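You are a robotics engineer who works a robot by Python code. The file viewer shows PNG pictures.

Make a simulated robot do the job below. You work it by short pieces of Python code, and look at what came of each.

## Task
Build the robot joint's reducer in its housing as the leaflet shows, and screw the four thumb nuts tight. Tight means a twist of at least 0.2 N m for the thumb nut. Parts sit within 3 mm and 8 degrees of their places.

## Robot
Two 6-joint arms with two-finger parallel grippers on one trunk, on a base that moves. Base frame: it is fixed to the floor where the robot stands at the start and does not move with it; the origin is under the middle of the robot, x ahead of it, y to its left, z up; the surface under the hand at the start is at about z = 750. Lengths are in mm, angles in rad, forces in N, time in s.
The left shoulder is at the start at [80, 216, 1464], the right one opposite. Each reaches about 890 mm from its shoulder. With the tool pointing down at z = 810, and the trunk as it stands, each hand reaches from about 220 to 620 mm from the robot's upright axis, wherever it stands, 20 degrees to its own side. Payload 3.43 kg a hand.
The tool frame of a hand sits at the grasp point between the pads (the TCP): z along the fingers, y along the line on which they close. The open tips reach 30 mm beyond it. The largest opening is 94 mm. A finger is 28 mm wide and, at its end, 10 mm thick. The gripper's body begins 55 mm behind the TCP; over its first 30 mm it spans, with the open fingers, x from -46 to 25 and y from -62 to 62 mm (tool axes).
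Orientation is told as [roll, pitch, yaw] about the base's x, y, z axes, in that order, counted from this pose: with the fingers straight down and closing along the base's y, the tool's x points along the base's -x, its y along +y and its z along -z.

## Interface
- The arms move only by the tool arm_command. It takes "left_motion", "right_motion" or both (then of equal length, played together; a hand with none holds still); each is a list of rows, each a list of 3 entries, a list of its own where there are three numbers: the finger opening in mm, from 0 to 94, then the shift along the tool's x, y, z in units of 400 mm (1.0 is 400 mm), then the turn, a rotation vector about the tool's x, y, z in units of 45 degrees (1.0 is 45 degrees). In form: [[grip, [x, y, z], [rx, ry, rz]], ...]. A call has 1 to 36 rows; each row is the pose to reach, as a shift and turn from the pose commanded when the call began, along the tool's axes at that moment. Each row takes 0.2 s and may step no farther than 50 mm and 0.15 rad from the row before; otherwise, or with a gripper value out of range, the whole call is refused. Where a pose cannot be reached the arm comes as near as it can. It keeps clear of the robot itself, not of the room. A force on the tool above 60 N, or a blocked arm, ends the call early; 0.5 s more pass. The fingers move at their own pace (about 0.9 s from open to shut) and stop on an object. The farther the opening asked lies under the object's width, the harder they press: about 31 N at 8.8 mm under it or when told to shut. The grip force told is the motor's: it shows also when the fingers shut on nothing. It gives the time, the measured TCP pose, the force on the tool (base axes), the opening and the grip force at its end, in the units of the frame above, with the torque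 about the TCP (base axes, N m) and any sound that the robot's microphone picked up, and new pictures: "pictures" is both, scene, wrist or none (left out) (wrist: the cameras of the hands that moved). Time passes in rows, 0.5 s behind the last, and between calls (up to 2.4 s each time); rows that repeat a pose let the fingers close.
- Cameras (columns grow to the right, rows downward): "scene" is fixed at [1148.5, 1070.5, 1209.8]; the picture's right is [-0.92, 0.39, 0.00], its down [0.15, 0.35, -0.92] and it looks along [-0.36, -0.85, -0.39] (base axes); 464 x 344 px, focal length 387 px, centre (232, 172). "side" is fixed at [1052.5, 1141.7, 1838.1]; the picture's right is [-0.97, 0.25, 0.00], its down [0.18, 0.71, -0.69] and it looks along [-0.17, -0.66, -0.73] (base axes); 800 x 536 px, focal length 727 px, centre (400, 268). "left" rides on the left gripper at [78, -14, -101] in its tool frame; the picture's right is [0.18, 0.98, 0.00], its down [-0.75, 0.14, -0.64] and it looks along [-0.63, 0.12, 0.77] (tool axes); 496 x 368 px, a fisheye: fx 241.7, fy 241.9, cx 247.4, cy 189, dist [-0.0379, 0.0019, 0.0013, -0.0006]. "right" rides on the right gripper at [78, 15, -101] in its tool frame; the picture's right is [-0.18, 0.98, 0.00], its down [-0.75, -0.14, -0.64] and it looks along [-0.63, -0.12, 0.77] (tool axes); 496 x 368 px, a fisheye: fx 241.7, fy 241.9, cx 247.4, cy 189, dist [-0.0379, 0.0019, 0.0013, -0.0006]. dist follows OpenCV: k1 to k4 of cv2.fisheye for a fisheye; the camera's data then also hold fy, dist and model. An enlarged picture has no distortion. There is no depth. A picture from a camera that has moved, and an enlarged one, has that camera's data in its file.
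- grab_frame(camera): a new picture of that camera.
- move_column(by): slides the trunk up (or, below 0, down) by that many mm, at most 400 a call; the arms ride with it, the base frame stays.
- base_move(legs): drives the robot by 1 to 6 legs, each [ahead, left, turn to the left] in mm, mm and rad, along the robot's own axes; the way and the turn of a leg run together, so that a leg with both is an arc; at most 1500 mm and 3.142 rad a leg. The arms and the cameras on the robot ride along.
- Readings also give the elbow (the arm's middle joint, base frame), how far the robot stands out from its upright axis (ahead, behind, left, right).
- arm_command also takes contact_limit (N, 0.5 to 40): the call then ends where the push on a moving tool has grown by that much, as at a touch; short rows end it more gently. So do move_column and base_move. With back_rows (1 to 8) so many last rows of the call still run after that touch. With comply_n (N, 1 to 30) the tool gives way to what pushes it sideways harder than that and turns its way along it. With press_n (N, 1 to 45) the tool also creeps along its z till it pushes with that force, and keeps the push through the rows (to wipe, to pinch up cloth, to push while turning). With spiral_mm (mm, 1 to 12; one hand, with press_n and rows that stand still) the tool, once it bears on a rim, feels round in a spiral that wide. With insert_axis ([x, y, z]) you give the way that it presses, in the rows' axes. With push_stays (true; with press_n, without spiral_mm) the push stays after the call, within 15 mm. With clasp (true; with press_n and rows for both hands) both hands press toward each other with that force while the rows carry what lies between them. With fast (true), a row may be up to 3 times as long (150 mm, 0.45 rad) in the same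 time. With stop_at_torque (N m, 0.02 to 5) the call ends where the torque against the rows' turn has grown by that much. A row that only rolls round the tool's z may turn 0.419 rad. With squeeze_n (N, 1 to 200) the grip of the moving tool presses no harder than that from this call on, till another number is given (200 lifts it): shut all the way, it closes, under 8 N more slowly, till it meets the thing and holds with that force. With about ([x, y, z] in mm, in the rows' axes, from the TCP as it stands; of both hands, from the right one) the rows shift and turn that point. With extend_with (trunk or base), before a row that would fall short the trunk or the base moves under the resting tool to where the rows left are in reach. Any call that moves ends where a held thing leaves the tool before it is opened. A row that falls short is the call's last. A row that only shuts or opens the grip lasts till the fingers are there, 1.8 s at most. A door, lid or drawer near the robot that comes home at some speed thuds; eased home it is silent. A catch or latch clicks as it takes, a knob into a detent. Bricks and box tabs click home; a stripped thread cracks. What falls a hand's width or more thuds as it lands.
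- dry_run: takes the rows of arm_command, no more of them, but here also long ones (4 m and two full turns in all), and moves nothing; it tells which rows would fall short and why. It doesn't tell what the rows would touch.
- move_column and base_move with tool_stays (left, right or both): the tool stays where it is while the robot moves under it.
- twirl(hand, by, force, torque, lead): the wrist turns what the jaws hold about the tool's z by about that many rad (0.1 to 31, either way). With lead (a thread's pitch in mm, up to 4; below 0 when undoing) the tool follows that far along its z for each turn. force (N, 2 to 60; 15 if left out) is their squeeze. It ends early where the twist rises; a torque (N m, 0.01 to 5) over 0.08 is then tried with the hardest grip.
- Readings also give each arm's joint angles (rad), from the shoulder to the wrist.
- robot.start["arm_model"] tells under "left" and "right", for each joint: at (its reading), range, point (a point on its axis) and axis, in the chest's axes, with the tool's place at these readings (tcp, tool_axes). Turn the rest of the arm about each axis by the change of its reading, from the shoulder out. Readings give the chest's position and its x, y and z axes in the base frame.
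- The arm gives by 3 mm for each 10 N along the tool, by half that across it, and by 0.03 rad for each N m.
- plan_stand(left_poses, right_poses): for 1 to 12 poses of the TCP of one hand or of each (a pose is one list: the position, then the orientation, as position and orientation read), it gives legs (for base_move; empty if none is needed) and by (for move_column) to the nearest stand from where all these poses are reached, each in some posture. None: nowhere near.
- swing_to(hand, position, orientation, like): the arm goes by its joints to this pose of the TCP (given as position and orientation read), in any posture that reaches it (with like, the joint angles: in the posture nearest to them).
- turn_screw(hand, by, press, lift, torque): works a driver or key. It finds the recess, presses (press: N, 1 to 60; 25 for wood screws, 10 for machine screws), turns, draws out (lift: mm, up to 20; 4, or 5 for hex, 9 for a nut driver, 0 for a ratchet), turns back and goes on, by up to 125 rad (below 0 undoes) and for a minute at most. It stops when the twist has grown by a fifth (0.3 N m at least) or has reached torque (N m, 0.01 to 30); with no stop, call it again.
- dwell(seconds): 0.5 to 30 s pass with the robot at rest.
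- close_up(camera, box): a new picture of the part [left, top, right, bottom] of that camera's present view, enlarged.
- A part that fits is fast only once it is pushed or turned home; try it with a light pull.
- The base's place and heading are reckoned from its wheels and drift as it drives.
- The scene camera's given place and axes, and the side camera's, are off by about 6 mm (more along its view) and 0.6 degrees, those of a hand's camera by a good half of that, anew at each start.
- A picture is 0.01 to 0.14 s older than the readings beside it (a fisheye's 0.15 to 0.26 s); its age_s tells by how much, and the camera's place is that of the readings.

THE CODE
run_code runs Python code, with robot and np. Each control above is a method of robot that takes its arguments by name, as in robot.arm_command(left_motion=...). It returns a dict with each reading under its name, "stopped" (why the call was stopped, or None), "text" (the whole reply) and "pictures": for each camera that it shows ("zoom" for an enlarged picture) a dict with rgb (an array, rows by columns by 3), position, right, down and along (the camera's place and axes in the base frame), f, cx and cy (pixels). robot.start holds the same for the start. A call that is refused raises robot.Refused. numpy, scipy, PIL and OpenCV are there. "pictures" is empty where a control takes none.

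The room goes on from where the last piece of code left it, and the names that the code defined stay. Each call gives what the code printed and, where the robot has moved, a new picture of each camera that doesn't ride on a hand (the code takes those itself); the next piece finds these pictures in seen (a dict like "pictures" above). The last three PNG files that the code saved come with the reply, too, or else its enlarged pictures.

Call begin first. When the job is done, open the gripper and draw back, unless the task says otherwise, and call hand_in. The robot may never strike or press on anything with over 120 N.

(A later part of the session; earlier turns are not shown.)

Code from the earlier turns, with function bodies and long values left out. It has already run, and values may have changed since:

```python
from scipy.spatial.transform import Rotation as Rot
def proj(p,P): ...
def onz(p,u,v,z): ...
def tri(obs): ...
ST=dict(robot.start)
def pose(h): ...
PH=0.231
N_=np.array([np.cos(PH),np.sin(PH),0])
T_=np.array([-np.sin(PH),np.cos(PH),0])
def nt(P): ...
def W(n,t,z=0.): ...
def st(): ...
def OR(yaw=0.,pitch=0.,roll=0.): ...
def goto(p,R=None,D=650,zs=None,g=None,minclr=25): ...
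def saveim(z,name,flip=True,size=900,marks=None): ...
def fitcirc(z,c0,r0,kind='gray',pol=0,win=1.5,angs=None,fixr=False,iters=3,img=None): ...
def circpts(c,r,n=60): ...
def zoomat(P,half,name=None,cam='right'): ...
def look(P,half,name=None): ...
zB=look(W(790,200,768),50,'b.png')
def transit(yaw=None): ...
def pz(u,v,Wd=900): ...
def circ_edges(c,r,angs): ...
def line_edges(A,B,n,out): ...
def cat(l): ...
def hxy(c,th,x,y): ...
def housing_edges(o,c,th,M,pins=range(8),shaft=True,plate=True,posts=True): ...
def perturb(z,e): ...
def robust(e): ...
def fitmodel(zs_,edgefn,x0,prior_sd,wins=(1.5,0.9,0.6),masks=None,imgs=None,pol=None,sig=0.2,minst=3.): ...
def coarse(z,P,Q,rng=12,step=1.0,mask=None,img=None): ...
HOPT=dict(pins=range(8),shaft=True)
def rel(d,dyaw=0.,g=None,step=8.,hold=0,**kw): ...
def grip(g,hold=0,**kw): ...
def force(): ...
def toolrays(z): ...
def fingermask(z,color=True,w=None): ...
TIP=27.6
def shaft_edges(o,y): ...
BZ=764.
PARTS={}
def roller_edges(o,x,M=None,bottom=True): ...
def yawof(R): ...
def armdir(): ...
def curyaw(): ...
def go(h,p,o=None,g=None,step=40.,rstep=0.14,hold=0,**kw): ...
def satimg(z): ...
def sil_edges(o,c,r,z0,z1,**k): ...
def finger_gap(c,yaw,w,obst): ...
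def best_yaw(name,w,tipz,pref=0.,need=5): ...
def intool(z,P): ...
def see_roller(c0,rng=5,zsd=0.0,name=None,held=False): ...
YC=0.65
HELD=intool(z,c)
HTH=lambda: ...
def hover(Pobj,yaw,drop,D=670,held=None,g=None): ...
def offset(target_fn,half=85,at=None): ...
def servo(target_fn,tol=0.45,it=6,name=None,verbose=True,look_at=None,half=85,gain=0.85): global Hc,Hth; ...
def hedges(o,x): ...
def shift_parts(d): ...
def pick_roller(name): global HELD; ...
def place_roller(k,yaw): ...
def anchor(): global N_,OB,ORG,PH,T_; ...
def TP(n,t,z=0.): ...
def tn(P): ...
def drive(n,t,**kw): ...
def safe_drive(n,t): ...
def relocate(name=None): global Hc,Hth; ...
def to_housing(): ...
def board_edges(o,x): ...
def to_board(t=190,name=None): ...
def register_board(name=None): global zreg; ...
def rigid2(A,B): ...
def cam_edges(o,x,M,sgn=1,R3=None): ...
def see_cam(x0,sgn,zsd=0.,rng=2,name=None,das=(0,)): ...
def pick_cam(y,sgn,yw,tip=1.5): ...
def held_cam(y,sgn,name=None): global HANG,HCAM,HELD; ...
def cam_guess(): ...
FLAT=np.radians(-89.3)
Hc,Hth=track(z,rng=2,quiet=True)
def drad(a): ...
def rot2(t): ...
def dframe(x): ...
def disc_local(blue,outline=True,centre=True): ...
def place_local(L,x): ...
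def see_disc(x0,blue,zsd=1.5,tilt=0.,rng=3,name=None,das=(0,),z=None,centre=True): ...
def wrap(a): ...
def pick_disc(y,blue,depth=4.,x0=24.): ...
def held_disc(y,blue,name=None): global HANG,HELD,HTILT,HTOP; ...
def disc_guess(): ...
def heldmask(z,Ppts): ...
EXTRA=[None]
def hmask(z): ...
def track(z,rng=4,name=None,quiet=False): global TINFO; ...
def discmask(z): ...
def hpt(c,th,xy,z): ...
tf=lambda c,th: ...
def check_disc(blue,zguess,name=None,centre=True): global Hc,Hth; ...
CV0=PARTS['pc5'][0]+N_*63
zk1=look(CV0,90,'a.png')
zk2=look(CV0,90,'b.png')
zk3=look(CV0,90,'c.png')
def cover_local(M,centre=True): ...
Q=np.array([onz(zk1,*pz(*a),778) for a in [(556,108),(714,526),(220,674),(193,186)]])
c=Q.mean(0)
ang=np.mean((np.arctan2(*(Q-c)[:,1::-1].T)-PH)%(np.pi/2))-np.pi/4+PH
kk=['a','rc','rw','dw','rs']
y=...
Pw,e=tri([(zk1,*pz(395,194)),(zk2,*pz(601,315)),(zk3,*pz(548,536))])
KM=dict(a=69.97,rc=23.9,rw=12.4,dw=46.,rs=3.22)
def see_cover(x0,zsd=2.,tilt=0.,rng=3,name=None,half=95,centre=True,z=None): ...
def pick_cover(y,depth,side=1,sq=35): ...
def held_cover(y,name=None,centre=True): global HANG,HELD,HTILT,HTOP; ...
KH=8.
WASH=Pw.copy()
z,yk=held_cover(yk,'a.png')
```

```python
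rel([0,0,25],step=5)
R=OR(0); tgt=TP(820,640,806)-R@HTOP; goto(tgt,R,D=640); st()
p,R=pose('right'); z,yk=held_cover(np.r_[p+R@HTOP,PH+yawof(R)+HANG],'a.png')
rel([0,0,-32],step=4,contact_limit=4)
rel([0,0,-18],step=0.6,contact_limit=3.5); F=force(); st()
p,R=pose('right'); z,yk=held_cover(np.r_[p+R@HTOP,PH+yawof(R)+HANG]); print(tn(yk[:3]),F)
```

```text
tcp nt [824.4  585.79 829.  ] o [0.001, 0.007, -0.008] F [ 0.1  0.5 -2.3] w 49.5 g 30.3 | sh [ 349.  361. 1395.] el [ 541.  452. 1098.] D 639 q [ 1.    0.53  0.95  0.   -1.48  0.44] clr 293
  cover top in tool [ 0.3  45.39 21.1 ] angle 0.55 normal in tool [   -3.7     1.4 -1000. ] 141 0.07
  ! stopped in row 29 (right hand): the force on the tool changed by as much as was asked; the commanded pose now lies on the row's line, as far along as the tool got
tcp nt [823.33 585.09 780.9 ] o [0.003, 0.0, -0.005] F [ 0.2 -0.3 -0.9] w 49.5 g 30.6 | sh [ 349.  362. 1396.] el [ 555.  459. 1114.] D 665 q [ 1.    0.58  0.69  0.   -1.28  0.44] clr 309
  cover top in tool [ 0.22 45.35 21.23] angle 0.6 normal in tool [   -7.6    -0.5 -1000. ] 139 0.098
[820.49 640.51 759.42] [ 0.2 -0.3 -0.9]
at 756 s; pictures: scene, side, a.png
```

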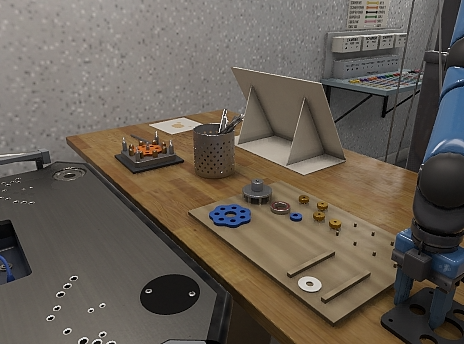

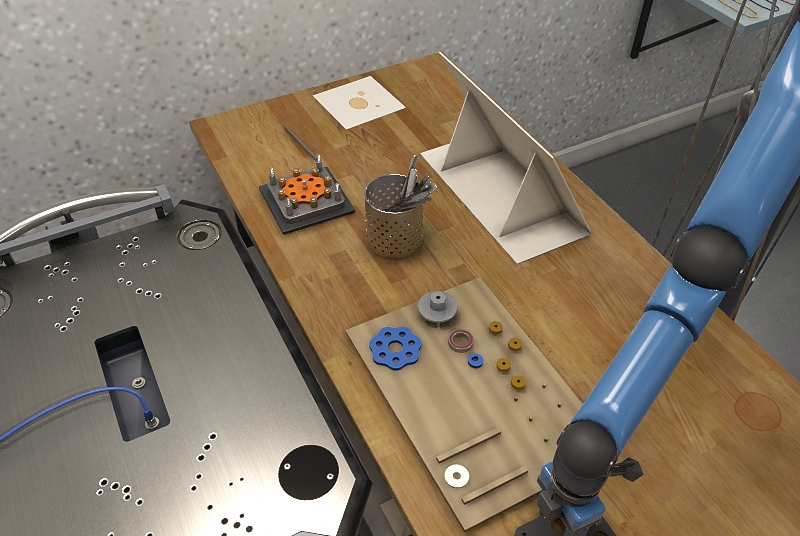

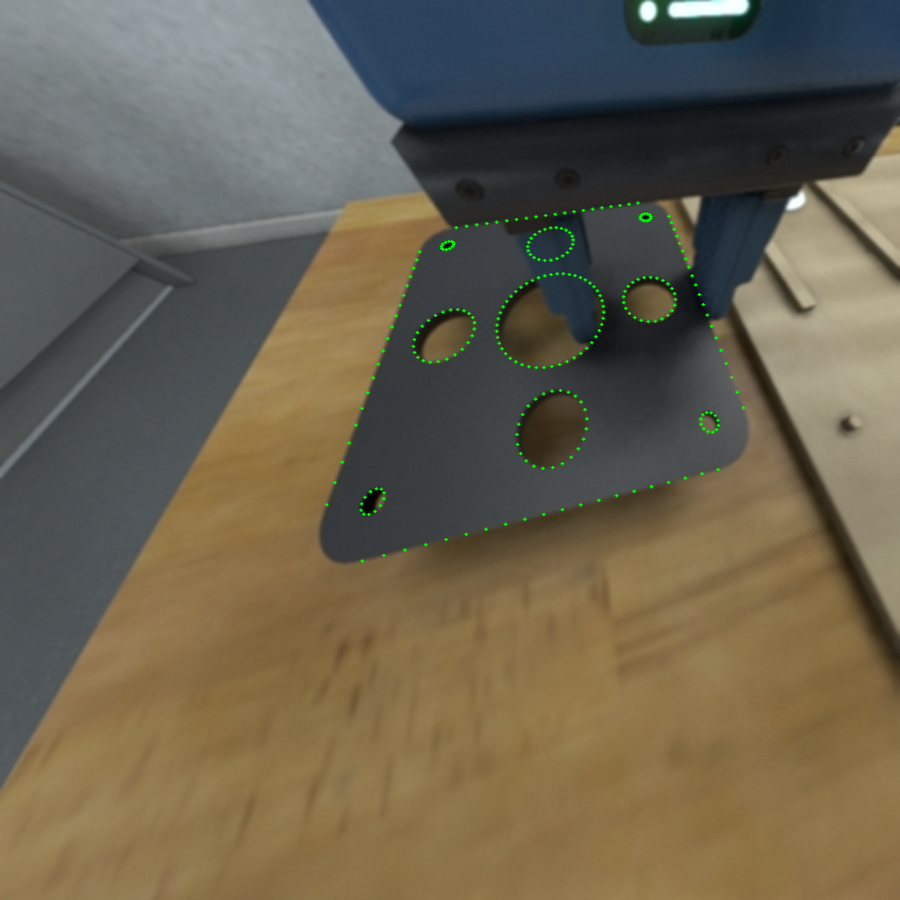

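```python
grip(60); rel([0,0,14],step=3); rel([0,0,30],step=10); COVER=yk.copy(); PARTS['pcover']=[yk[:3].copy(),99,0]
for i in range(12): del PARTS['pc%d'%i]
goto(WASH+[0,0,60],OR(np.pi/2),D=640,g=54); st()
zw=look(WASH,32,'a.png')
f1=fitcirc(zw,WASH,6.5,'gray',+1,win=2.5); f2_=fitcirc(zw,f1['c'],20,'gray',-1,win=4); print(tn(f1['c']),f1['r'],f1['inl'],tn(f2_['c']),f2_['r'],f2_['inl'])
zoomat(WASH+W(-20,-40,0),70,'b.png',cam='scene');
```

```text
tcp nt [931.36 446.29 827.1 ] o [0.003, 0.0, 1.573] F [ 0.6  0.4 -0.2] w 54.6 g 0.0 | sh [ 347.  362. 1288.] el [ 618.  403. 1046.] D 644 q [ 1.29  0.74  0.91  0.   -1.65 -1.43] clr 242
[925.33 458.9  766.44] 6.390780913900063 1.0 [925.34 458.88 766.44] 20.102497829428206 1.0
at 765 s; pictures: scene, side, a.png, b.png
```

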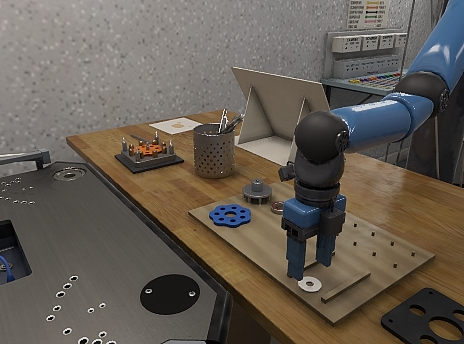

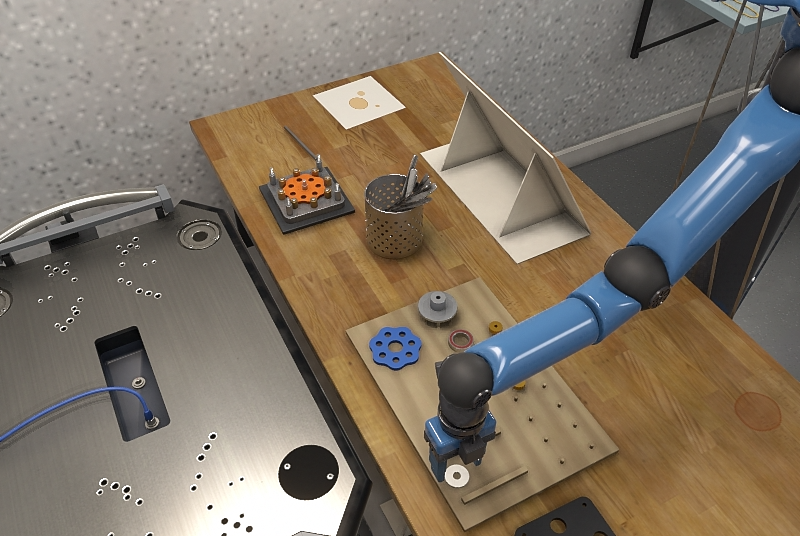

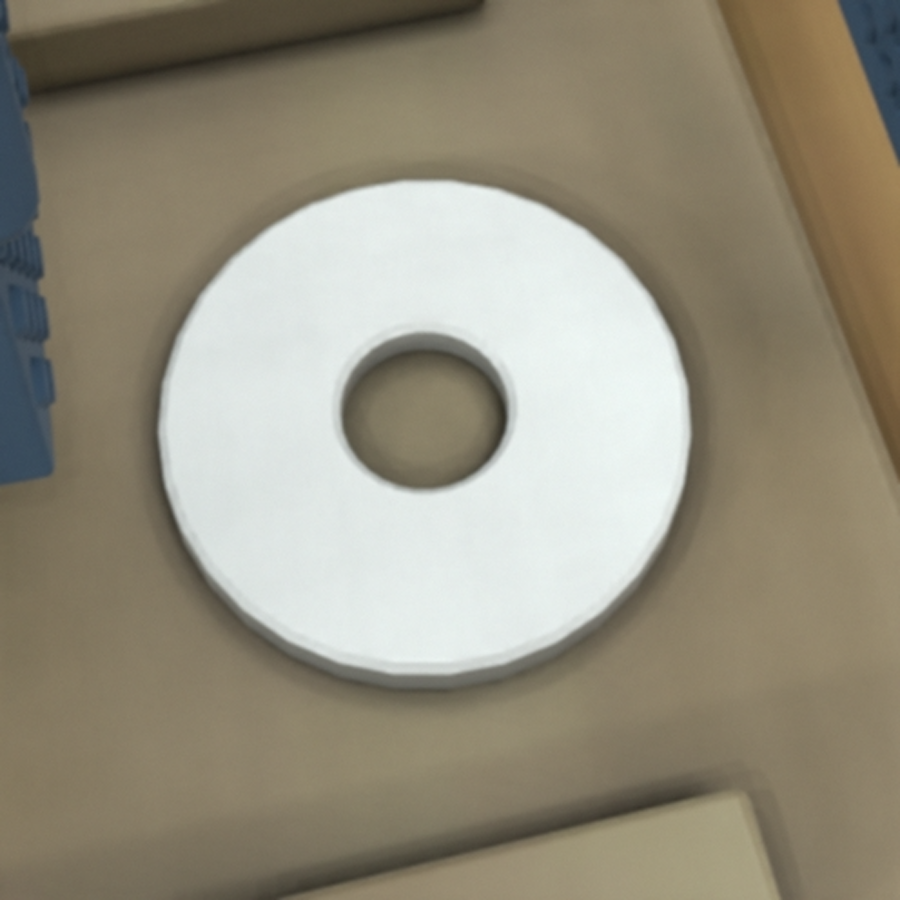

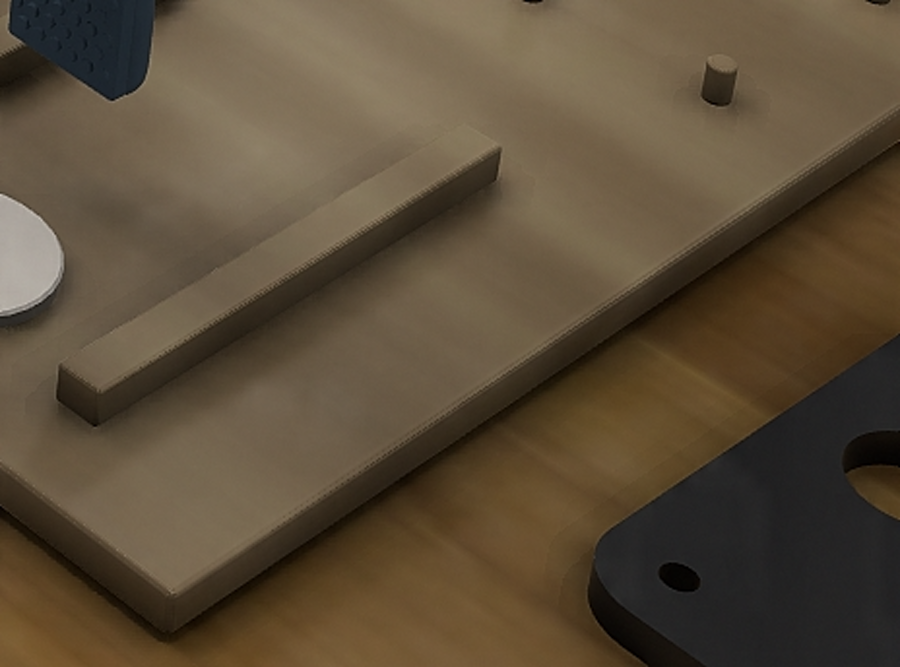

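```python
def ring_edges(o,x,circles):
    return cat([circ_edges(np.array(x[:3])+[0,0,dz],r,np.linspace(0,2*np.pi,n,endpoint=False)) for r,dz,n in circles])
def see_ring(c0,circles,half,zsd=2.,rng=3,name=None,wins=(1.2,.7,.45),z=None):
    c0=np.array(c0,float); z=look(c0+[0,0,circles[0][1]],half) if z is None else z; m=fingermask(z,color=False); ef=lambda o,y:ring_edges(o,y,circles)
    if rng: c0=c0+coarse(z,*ef(None,c0),rng=rng,step=.4,mask=m)
    y,info=fitmodel(z,ef,c0,[3,3,zsd],wins=wins,minst=1.5,sig=.1,masks=[m])
    if name: saveim(z,name,marks=[(proj(z,ef(None,y)[0]),(255,0,0))])
    return z,y,info
WC=[(20.,3.4,70),(6.35,3.4,30)]
c=np.r_[f1['c'][:2],BZ]
for h in (14,4):
    z,c,info=see_ring(c,WC,28); d=c-z['tR']@[0,YC,TIP+h]-z['tp']; print(nt(d),c[2],info['inl'])
    r_=rel(d,step=3,contact_limit=4); assert not r_['stopped']
z,c,info=see_ring(c,WC,28); d=c-z['tR']@[0,YC,TIP]-z['tp']; print(nt(d))
r_=rel([d[0],d[1],d[2]-2.5],step=.4,contact_limit=2.5)
z,c,info=see_ring(c,WC,28); print('at touch',intool(z,c),force())
rel([0,0,0.5]); z,c,info=see_ring(c,WC,28); print(intool(z,c))
grip(0,squeeze_n=15); print(ST['right_width'],ST['right_grasp_force'],force())
rel([0,0,14],step=2); z,c,info=see_ring(c+[0,0,14],WC,28,name='a.png'); HELD=intool(z,c); print(HELD,info)
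```

```text
[ -3.01   1.22 -20.77] 764.2504259489253 100
[ -0.27  -0.37 -10.17] 763.6848199364966 100
[ 0.4   0.77 -3.57]
  ! stopped in row 14 (right hand): the force on the tool changed by as much as was asked; the commanded pose now lies on the row's line, as far along as the tool got
at touch [ 0.26  1.02 28.25] [-0.4 -0.1  0.1]
[-0.25  0.64 28.2 ]
39.4 14.4 [-0.2 -0.3  0.3]
[-0.39  0.54 28.01] {'n': 75, 'med': 0.02, 'inl': 75, 'sd': array([0.02, 0.06, 0.09])}
at 779 s; pictures: scene, side, a.png
```

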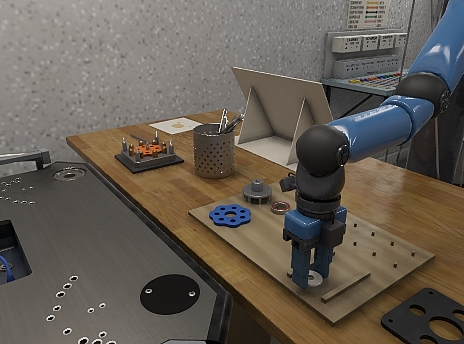

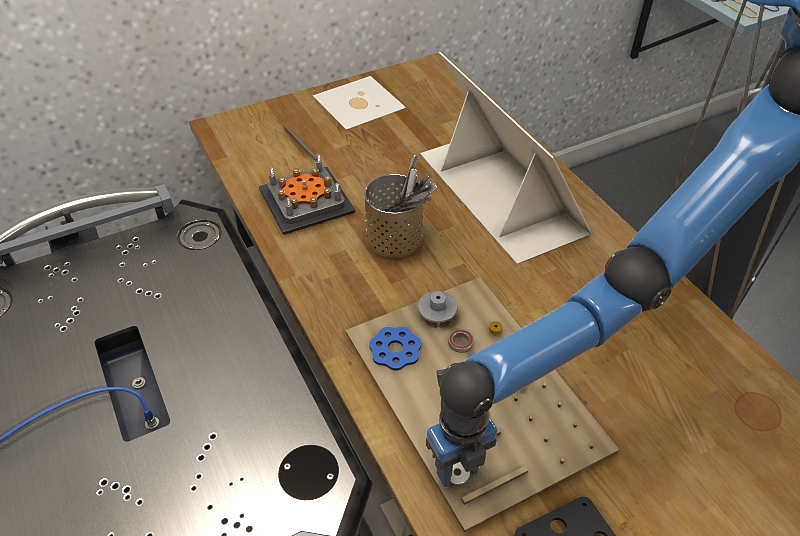

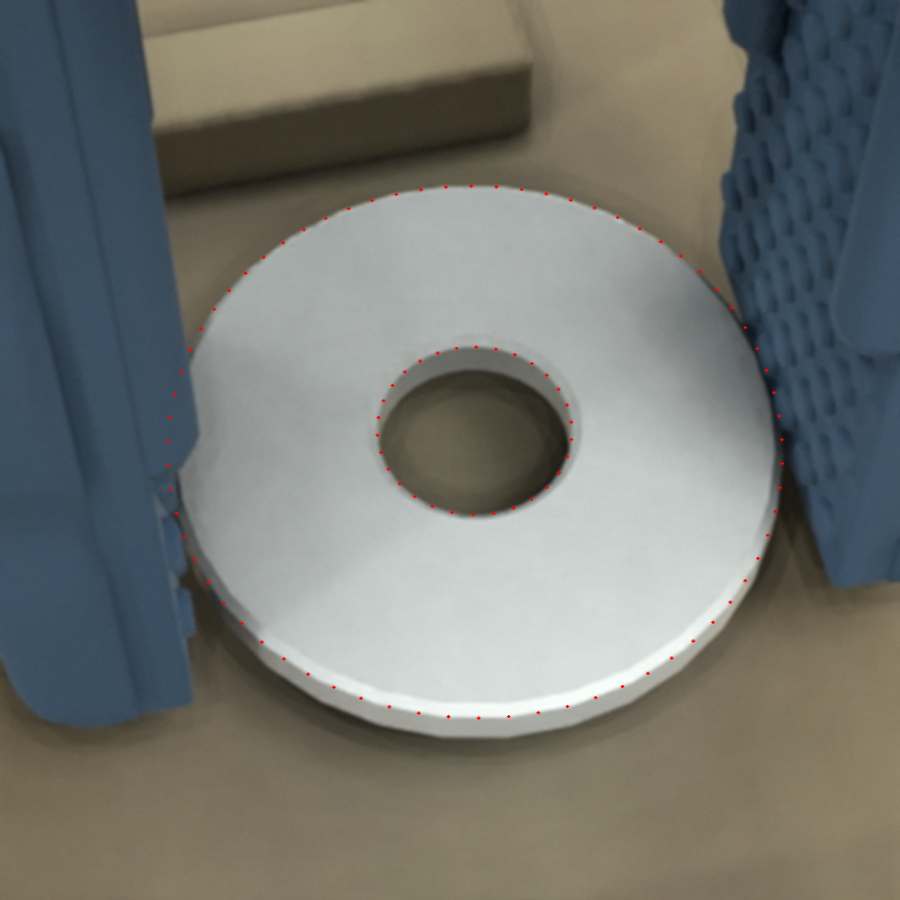

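```python
rel([0,0,25],step=8); del PARTS['pw']
to_housing(); 
def roundmask(r,dz=0): return lambda z:heldmask(z,circpts(z['tp']+z['tR']@HELD+[0,0,dz],r))
EXTRA[0]=roundmask(21,3); relocate()
hover(Hc+[0,0,40],0,32); st()
p,R=pose('right'); z,c,info=see_ring(p+R@HELD,WC,28); print(intool(z,c),HELD,info['inl'])
z,d=servo(lambda c,th:c+[0,0,35],half=85,tol=0.8)
r_=rel([0,0,-12],step=1.2,contact_limit=3)
z,d=servo(lambda c,th:c+[0,0,22.5],half=85,tol=0.4,gain=.7)
r_=rel([0,0,-6],step=0.5,contact_limit=3); F=force(); o=offset(lambda c,th:c,85); print(o,F)
if o[2]>-18.5:
    r_=rel(np.r_[np.clip(F[:2]*0.12,-.5,.5),o[2]+8-1.0],step=0.6,contact_limit=4); F=force(); o=offset(lambda c,th:c,85); print(o,F)
z2=look(Hc+[0,0,14],30,'a.png'); st()
```

```text
base [ 139.83 -333.66] 1.47
housing moved [0.38 2.48 0.2 ] base now [ 139.73 -331.65] 1.462
tcp nt [ 911.3  -317.22  850.  ] o [-0.004, 0.001, 0.001] F [-0.3 -0.4 -0.1] w 39.3 g 13.8 | sh [ 361. -290. 1409.] el [ 605. -300. 1133.] D 655 q [ 1.51  0.62  0.81 -0.   -1.44 -0.05] clr 73
[-0.51  0.55 28.18] [-0.39  0.54 28.01] 66
  servo [[-1.75, 2.98, -5.05], [-0.04, 0.04, -1.29], [-0.05, -0.05, 0.88]]
  servo [[-0.03, -0.41, 0.46], [-0.14, -0.48, 0.75], [0.35, 0.29, 0.13], [0.34, 0.34, 0.08], [0.3, 0.28, -0.51], [0.01, -0.23, 0.14]]
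[ -0.02   0.31 -16.53] [ 0.8  0.6 -0.4]
[-0.02 -0.34 -7.66] [ 0.1 -1.   1.9]
tcp nt [ 910.25 -312.85  818.7 ] o [-0.003, 0.001, 0.001] F [ 0.1 -1.   1.9] w 39.3 g 14.2 | sh [ 361. -290. 1409.] el [ 616. -300. 1150.] D 671 q [ 1.51  0.67  0.61 -0.   -1.28 -0.04] clr 93
at 812 s; pictures: scene, side, a.png
```

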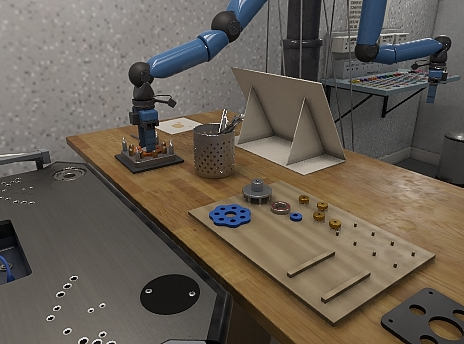

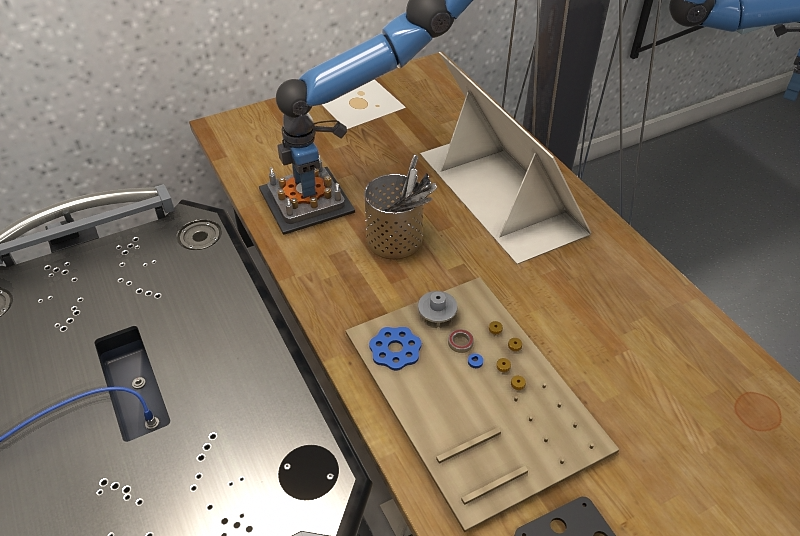

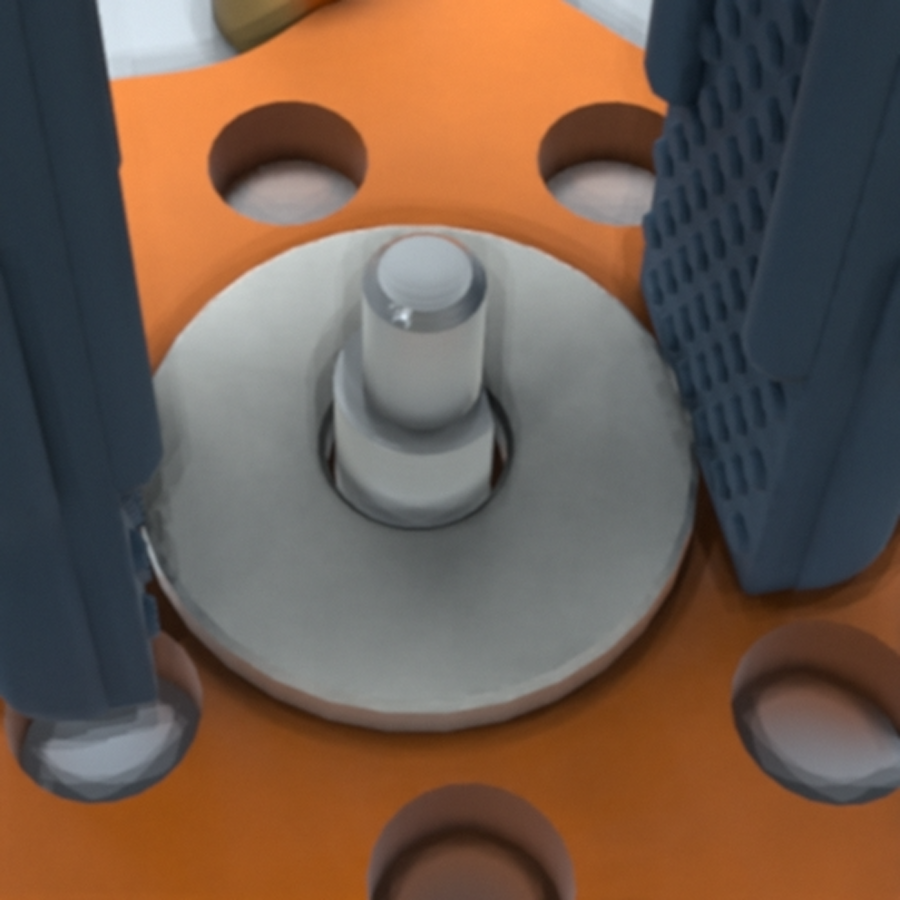

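```python
rel([0,0,0.5]); grip(48); rel([0,0,40],step=8); EXTRA[0]=None
z=look(Hc,85); Hc,Hth=track(z,rng=2,quiet=True); z,c,info=see_ring(Hc+[0,0,8],WC,28,name='b.png'); print('washer',nt(c-Hc),info['inl'])
def to_housing(): transit(0); safe_drive(125,-325)
to_board(t=190)
P=PARTS['cb'][0]; yw,gap=best_yaw('cb',37,1.5); print(yw,gap)
goto(P+[0,0,60],OR(yw),D=620,g=37); st()
z,y,info=see_cam(np.r_[P[:2],BZ,PH-np.pi/2],-1,zsd=1,rng=5,das=(-.3,-.15,0,.15,.3),name='a.png'); print(tn(y[:3]),np.degrees(y[3]-PH),info)
```

```text
washer [0.19 0.56 7.52] 80
base [119.59 198.64] 1.452
board shift [4.49 0.6 ] 0.0017 211 0.257
-0.9420000000000001 6.460923535144346
tcp nt [791.01 258.71 832.3 ] o [0.0, 0.002, -0.943] F [0.2 0.5 0.8] w 37.5 g 0.1 | sh [ 344.  237. 1468.] el [ 483.  246. 1134.] D 621 q [ 1.41  0.3   1.08  0.   -1.39  0.99] clr 153
[792.14 274.56 764.76] -87.75878269137249 {'n': 121, 'med': 0.01, 'inl': 121, 'sd': array([0.03, 0.04, 0.11, 0.01])}
at 827 s; pictures: scene, side, b.png, a.png
```

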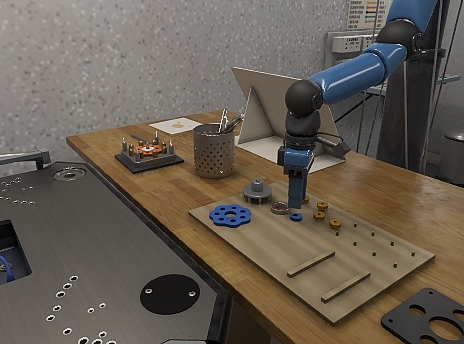

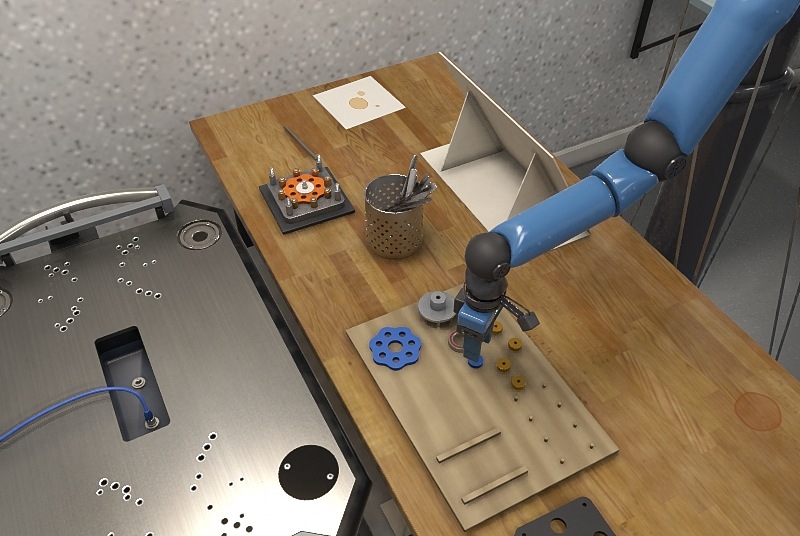

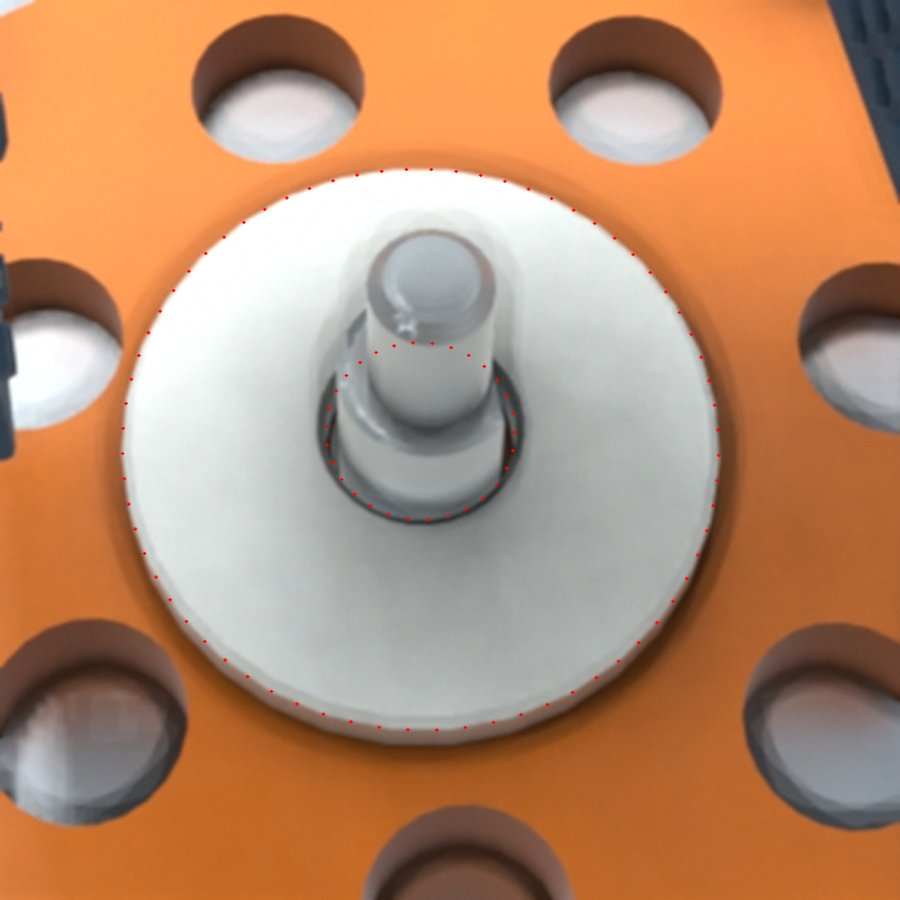

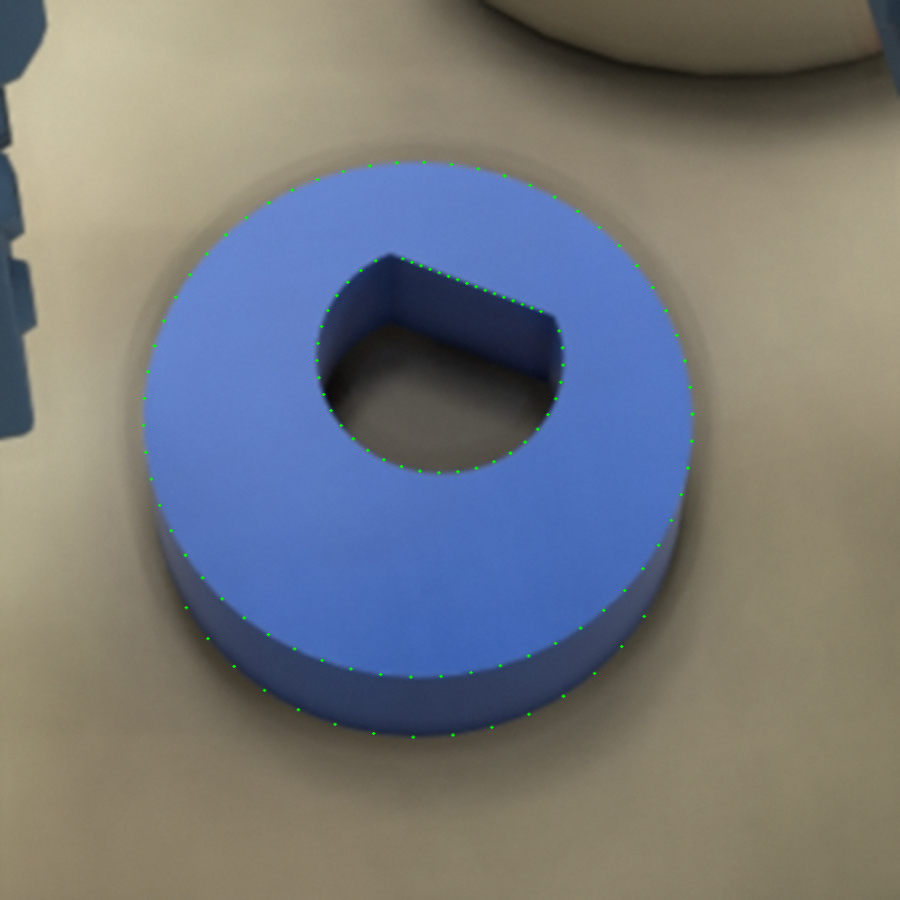

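```python
yc=pick_cam(y,-1,yw); held_cam(yc,-1); del PARTS['cb']
to_housing(); EXTRA[0]=lambda z:heldmask(z,circpts(z['tp']+z['tR']@HCAM+[0,0,3],16)); relocate()
hover(Hc+[0,0,40],FLAT-HANG,28); st()
held_cam(cam_guess(),-1)
z,d=servo(lambda c,th:c+[0,0,35],half=85)
e=wrap(PH+yawof(z['tR'])+HANG-Hth-FLAT); print('flat error',np.degrees(e))
r_=rel([0,0,-11.8],dyaw=-e,step=0.8,contact_limit=4)
z,d=servo(lambda c,th:c+[0,0,22.5],half=85,tol=0.35,gain=.7)
r_=rel([0,0,-6],step=0.5,contact_limit=4); F=force(); o=offset(lambda c,th:c,85); print(o,F)
if o[2]>-18.9:
    r_=rel(np.r_[np.clip(F[:2]*0.12,-.5,.5),o[2]+11.6-1.2],step=0.6,contact_limit=5); F=force(); o=offset(lambda c,th:c,85); print(o,F)
z2=look(Hc+[0,0,18],28,'a.png'); st()
```

```text
d [ -0.86  -0.43 -11.4 ] z 764.59 120
  d [-0.42  0.17 -9.28] z 764.31 120
  before [ 0.31  0.36 29.74]
  width 26.9
  hole in tool [-2.36 -1.12 29.62] flat at -33.81 {'n': 89, 'med': 0.028, 'inl': 85, 'sd': array([0.05, 0.06, 0.12, 0.01])}
base [ 122.33 -340.33] 1.452
housing moved [2.87 4.52 0.4 ] base now [ 120.67 -343.87] 1.449
tcp nt [ 912.09 -309.6   852.2 ] o [0.0, -0.001, -0.966] F [ 0.2  0.3 -0.4] w 26.9 g 18.4 | sh [ 345. -303. 1387.] el [ 599. -308. 1124.] D 656 q [ 1.46  0.67  0.81 -0.   -1.47  0.96] clr 61
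  hole in tool [-2.26 -1.06 29.39] flat at -33.87 {'n': 89, 'med': 0.038, 'inl': 89, 'sd': array([0.05, 0.06, 0.12, 0.01])}
  servo [[0.14, 2.3, -5.51], [0.96, 0.49, 0.16], [-0.72, 0.12, 0.27], [0.13, -0.46, -0.17], [0.66, 0.28, 0.08], [-0.86, -0.08, 0.36]]
flat error -0.11865489371806816
  servo [[-0.57, -0.3, -0.9], [-0.53, -0.31, -0.87], [-0.08, 0.49, -0.55], [-0.03, -0.37, 0.29], [0.32, 0.44, 0.57], [0.25, 0.34, -0.13]]
[  0.17  -0.19 -16.42] [ 2.1 -1.2  0.2]
  ! stopped in row 11 (right hand): the force on the tool changed by as much as was asked; the commanded pose now lies on the row's line, as far along as the tool got
[  0.03  -0.36 -11.9 ] [ 0.2 -0.3  1. ]
tcp nt [ 912.62 -306.51  824.1 ] o [0.0, -0.003, -0.967] F [ 0.2 -0.3  1. ] w 26.9 g 17.8 | sh [ 345. -303. 1387.] el [ 610. -304. 1138.] D 671 q [ 1.46  0.71  0.63 -0.   -1.34  0.96] clr 78
at 871 s; pictures: scene, side, a.png
```

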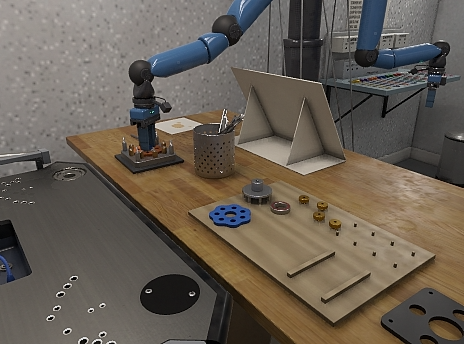

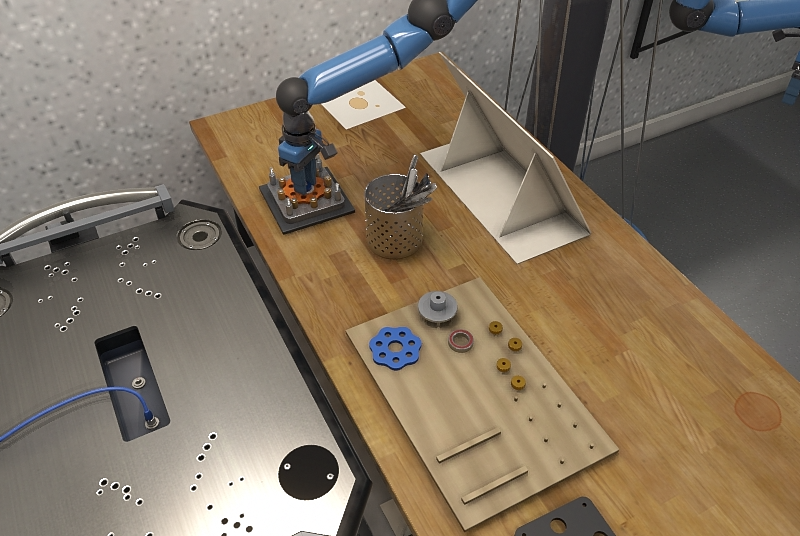

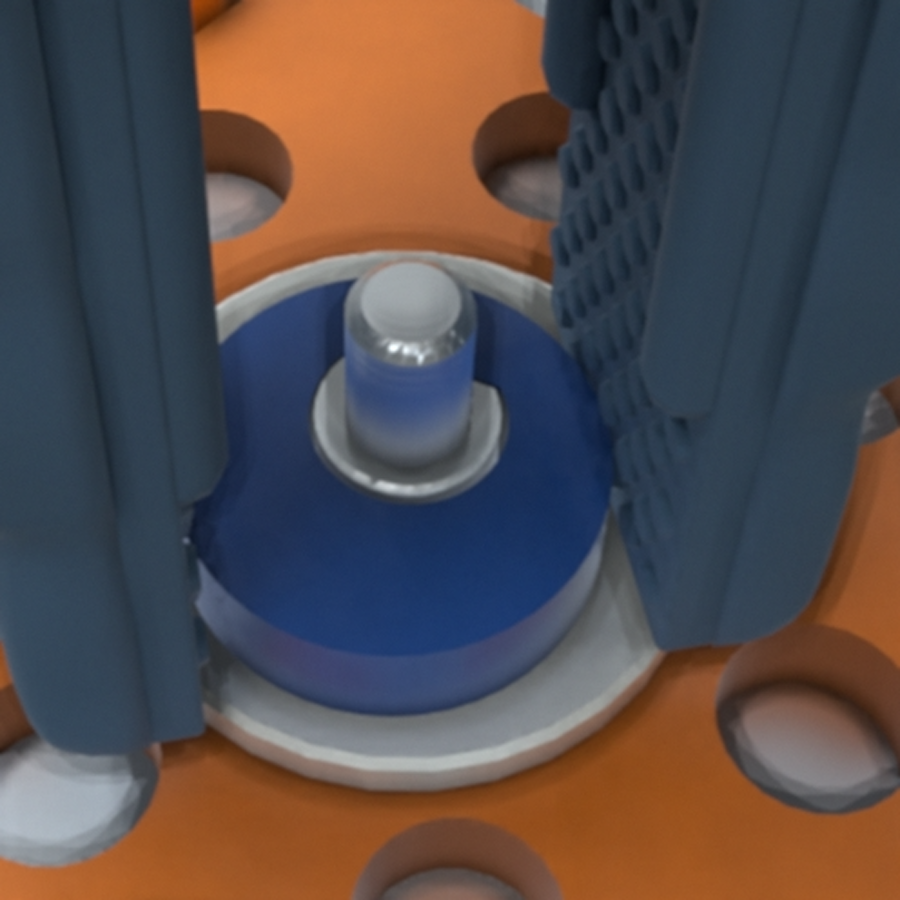

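```python
rel([0,0,0.4]); grip(36); rel([0,0,35],step=8); EXTRA[0]=None
z=look(Hc,85); Hc,Hth=track(z,rng=2,quiet=True)
z2,y,info=see_cam(np.r_[hpt(Hc,Hth,[0,3],12),Hth+FLAT],-1,zsd=1,name='b.png'); CAMB=nt(y[:3]-Hc); print('cam centre',CAMB,np.degrees(y[3]-Hth),info)
to_board(t=190)
P=PARTS['db'][0]; goto(P+N_*22+T_*10+[0,0,75],OR(0.44),D=640,g=94); st()
z,yd,info=see_disc(np.r_[P,PH+0.44],True,rng=6,das=(-.3,-.15,0,.15,.3),name='a.png'); print(tn(yd[:3]),np.degrees(yd[3]-PH),info)
```

```text
cam centre [-0.07  3.16 11.46] -91.15409637475612 {'n': 108, 'med': 0.014, 'inl': 104, 'sd': array([0.04, 0.04, 0.11, 0.01])}
base [121.77 193.6 ] 1.453
board shift [-1.27  1.6 ] 0.0017 186 0.252
tcp nt [931.76 183.66 844.9 ] o [0.002, 0.001, 0.437] F [ 0.4 -0.3  0.1] w 94.0 g 0.0 | sh [ 344.  235. 1302.] el [ 613.  210. 1059.] D 642 q [ 1.54  0.74  0.93  0.   -1.67 -0.53] clr 108
[910.22 186.54 771.39] 15.066146028120746 {'n': 264, 'med': 0.037, 'inl': 264, 'sd': array([0.01, 0.01, 0.04, 0.  , 0.  , 0.  ])}
at 888 s; pictures: scene, side, b.png, a.png
```

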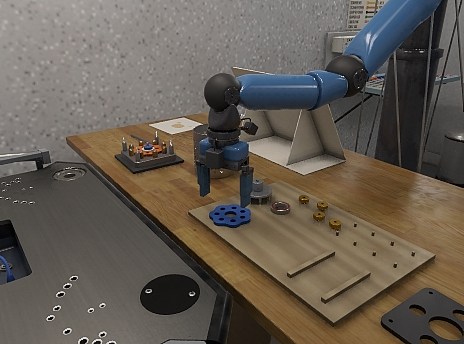

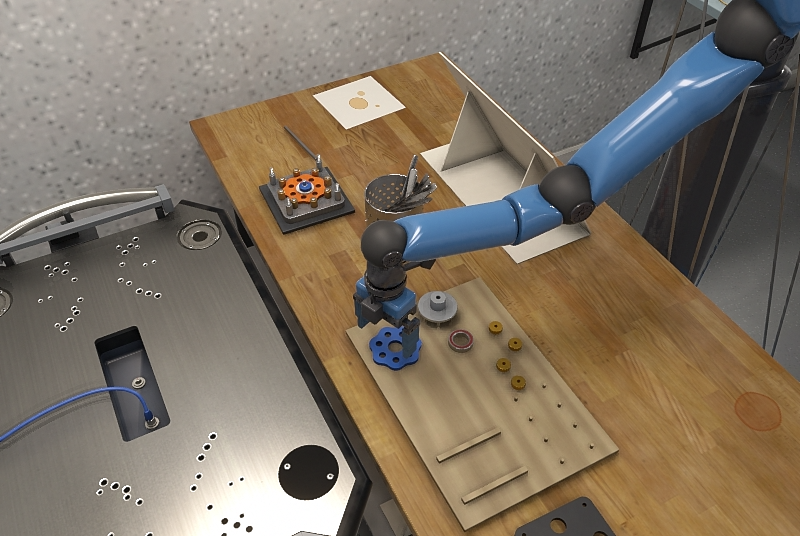

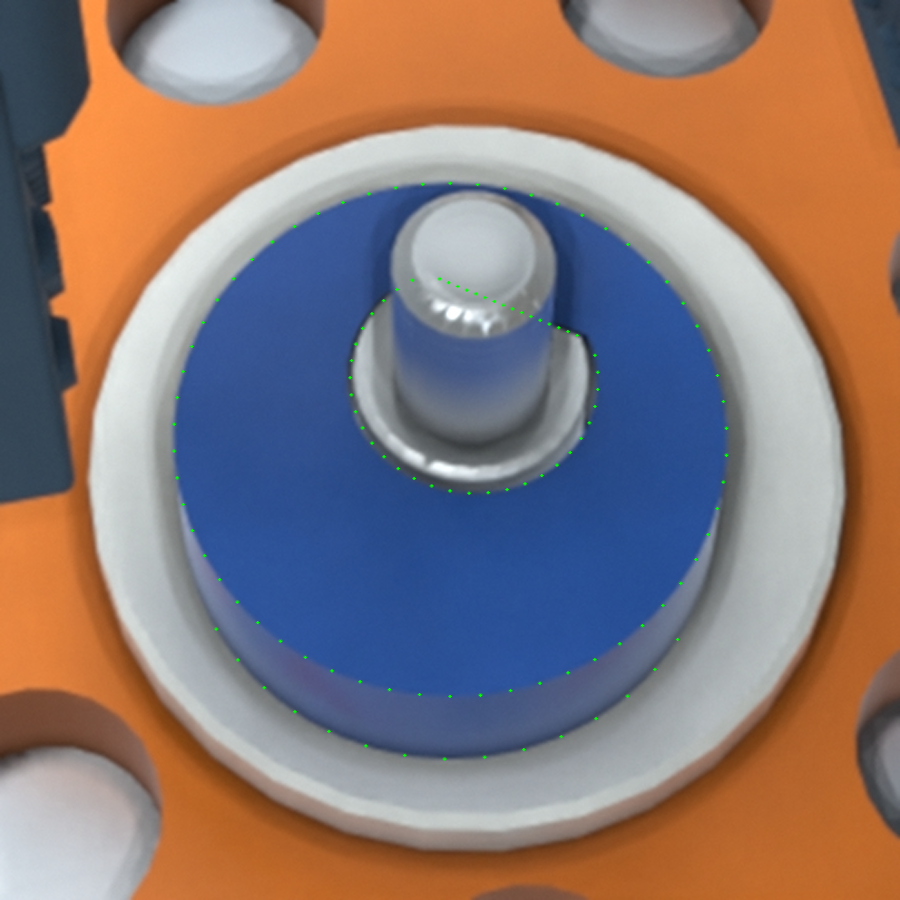

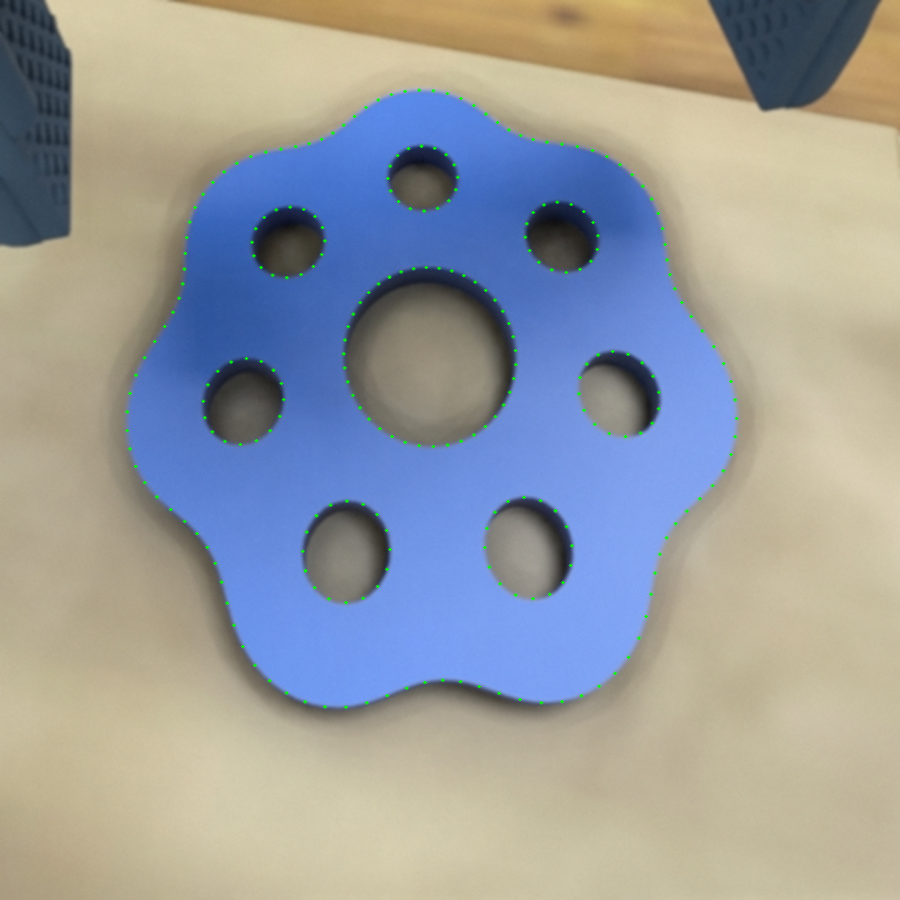

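```python
R=OR(wrap(yd[3]-PH)); goto(yd[:3]-R@[24,YC,TIP+24],R,D=640)
yd=pick_disc(yd,True); z,yd=held_disc(yd,True)
rel([0,0,45],step=6); del PARTS['db'],PARTS['pdb']
to_housing(); EXTRA[0]=discmask; HOPT['shaft']=False
p,R=pose('right'); go('right',p+N_*75-T_*5); relocate()
DOFF=np.array([-0.05,3.12]); DANG=-np.pi/2+np.radians(0.6)
hover(hpt(Hc,Hth,DOFF,52),DANG-HANG,36); st()
z,d=servo(lambda c,th:hpt(c,th,DOFF,44),half=90,tol=1.0)
rel([0,0,-19],step=2,contact_limit=4)
z,yd=held_disc(disc_guess(),True)
z,d=servo(lambda c,th:hpt(c,th,DOFF,24),half=90,tol=0.5,name='a.png',gain=.7); print(TINFO)
print('angle error',np.degrees(wrap(PH+yawof(z['tR'])+HANG-Hth-DANG))); st()
z2=look(hpt(Hc,Hth,DOFF,25),22,'b.png')
```

```text
d [  0.55   1.06 -19.65] -0.2 264
  d [  0.11  -0.09 -10.18] -0.21 264
  d [-1.35  0.22  0.52] 0.29 257
  before [23.19  0.41 23.69]
  width 83.8 30.2
  gripped [23.37  0.46 23.48] [-0.7  2.2]
  disc in tool [23.39  0.51 31.44] lobe -0.23 normal in tool [   -3.     -3.3 -1000. ] 240 0.047
base [ 128.47 -329.74] 1.456
housing moved [ 0.76  7.32 -0.02] base now [ 127.44 -334.04] 1.449
tcp nt [ 910.03 -327.12  868.8 ] o [0.0, -0.006, -1.563] F [ 0.6 -0.4 -1.1] w 83.8 g 30.9 | sh [ 345. -292. 1395.] el [ 593. -307. 1131.] D 651 q [ 1.5   0.67  0.84 -0.01 -1.5   1.5 ] clr 66
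  servo [[0.28, -1.79, -10.37], [1.0, -0.02, 0.41], [0.75, -0.08, -0.01]]
  disc in tool [23.42  0.54 31.39] lobe -0.21 normal in tool [   -1.7    -3.5 -1000. ] 229 0.067
  servo [[0.52, -0.95, -0.11], [-0.46, -0.39, -0.73], [0.06, 0.39, -0.16]]
{'n': 158, 'med': 0.103, 'inl': 127, 'sd': array([0.03, 0.02, 0.06, 0.  ])}
angle error -0.195587617281817
tcp nt [ 909.86 -329.39  837.7 ] o [-0.002, -0.006, -1.563] F [-0.3  0.8  0. ] w 83.8 g 30.9 | sh [ 345. -292. 1395.] el [ 606. -309. 1146.] D 667 q [ 1.51  0.71  0.67 -0.01 -1.37  1.5 ] clr 84
at 924 s; pictures: scene, side, a.png, b.png
```

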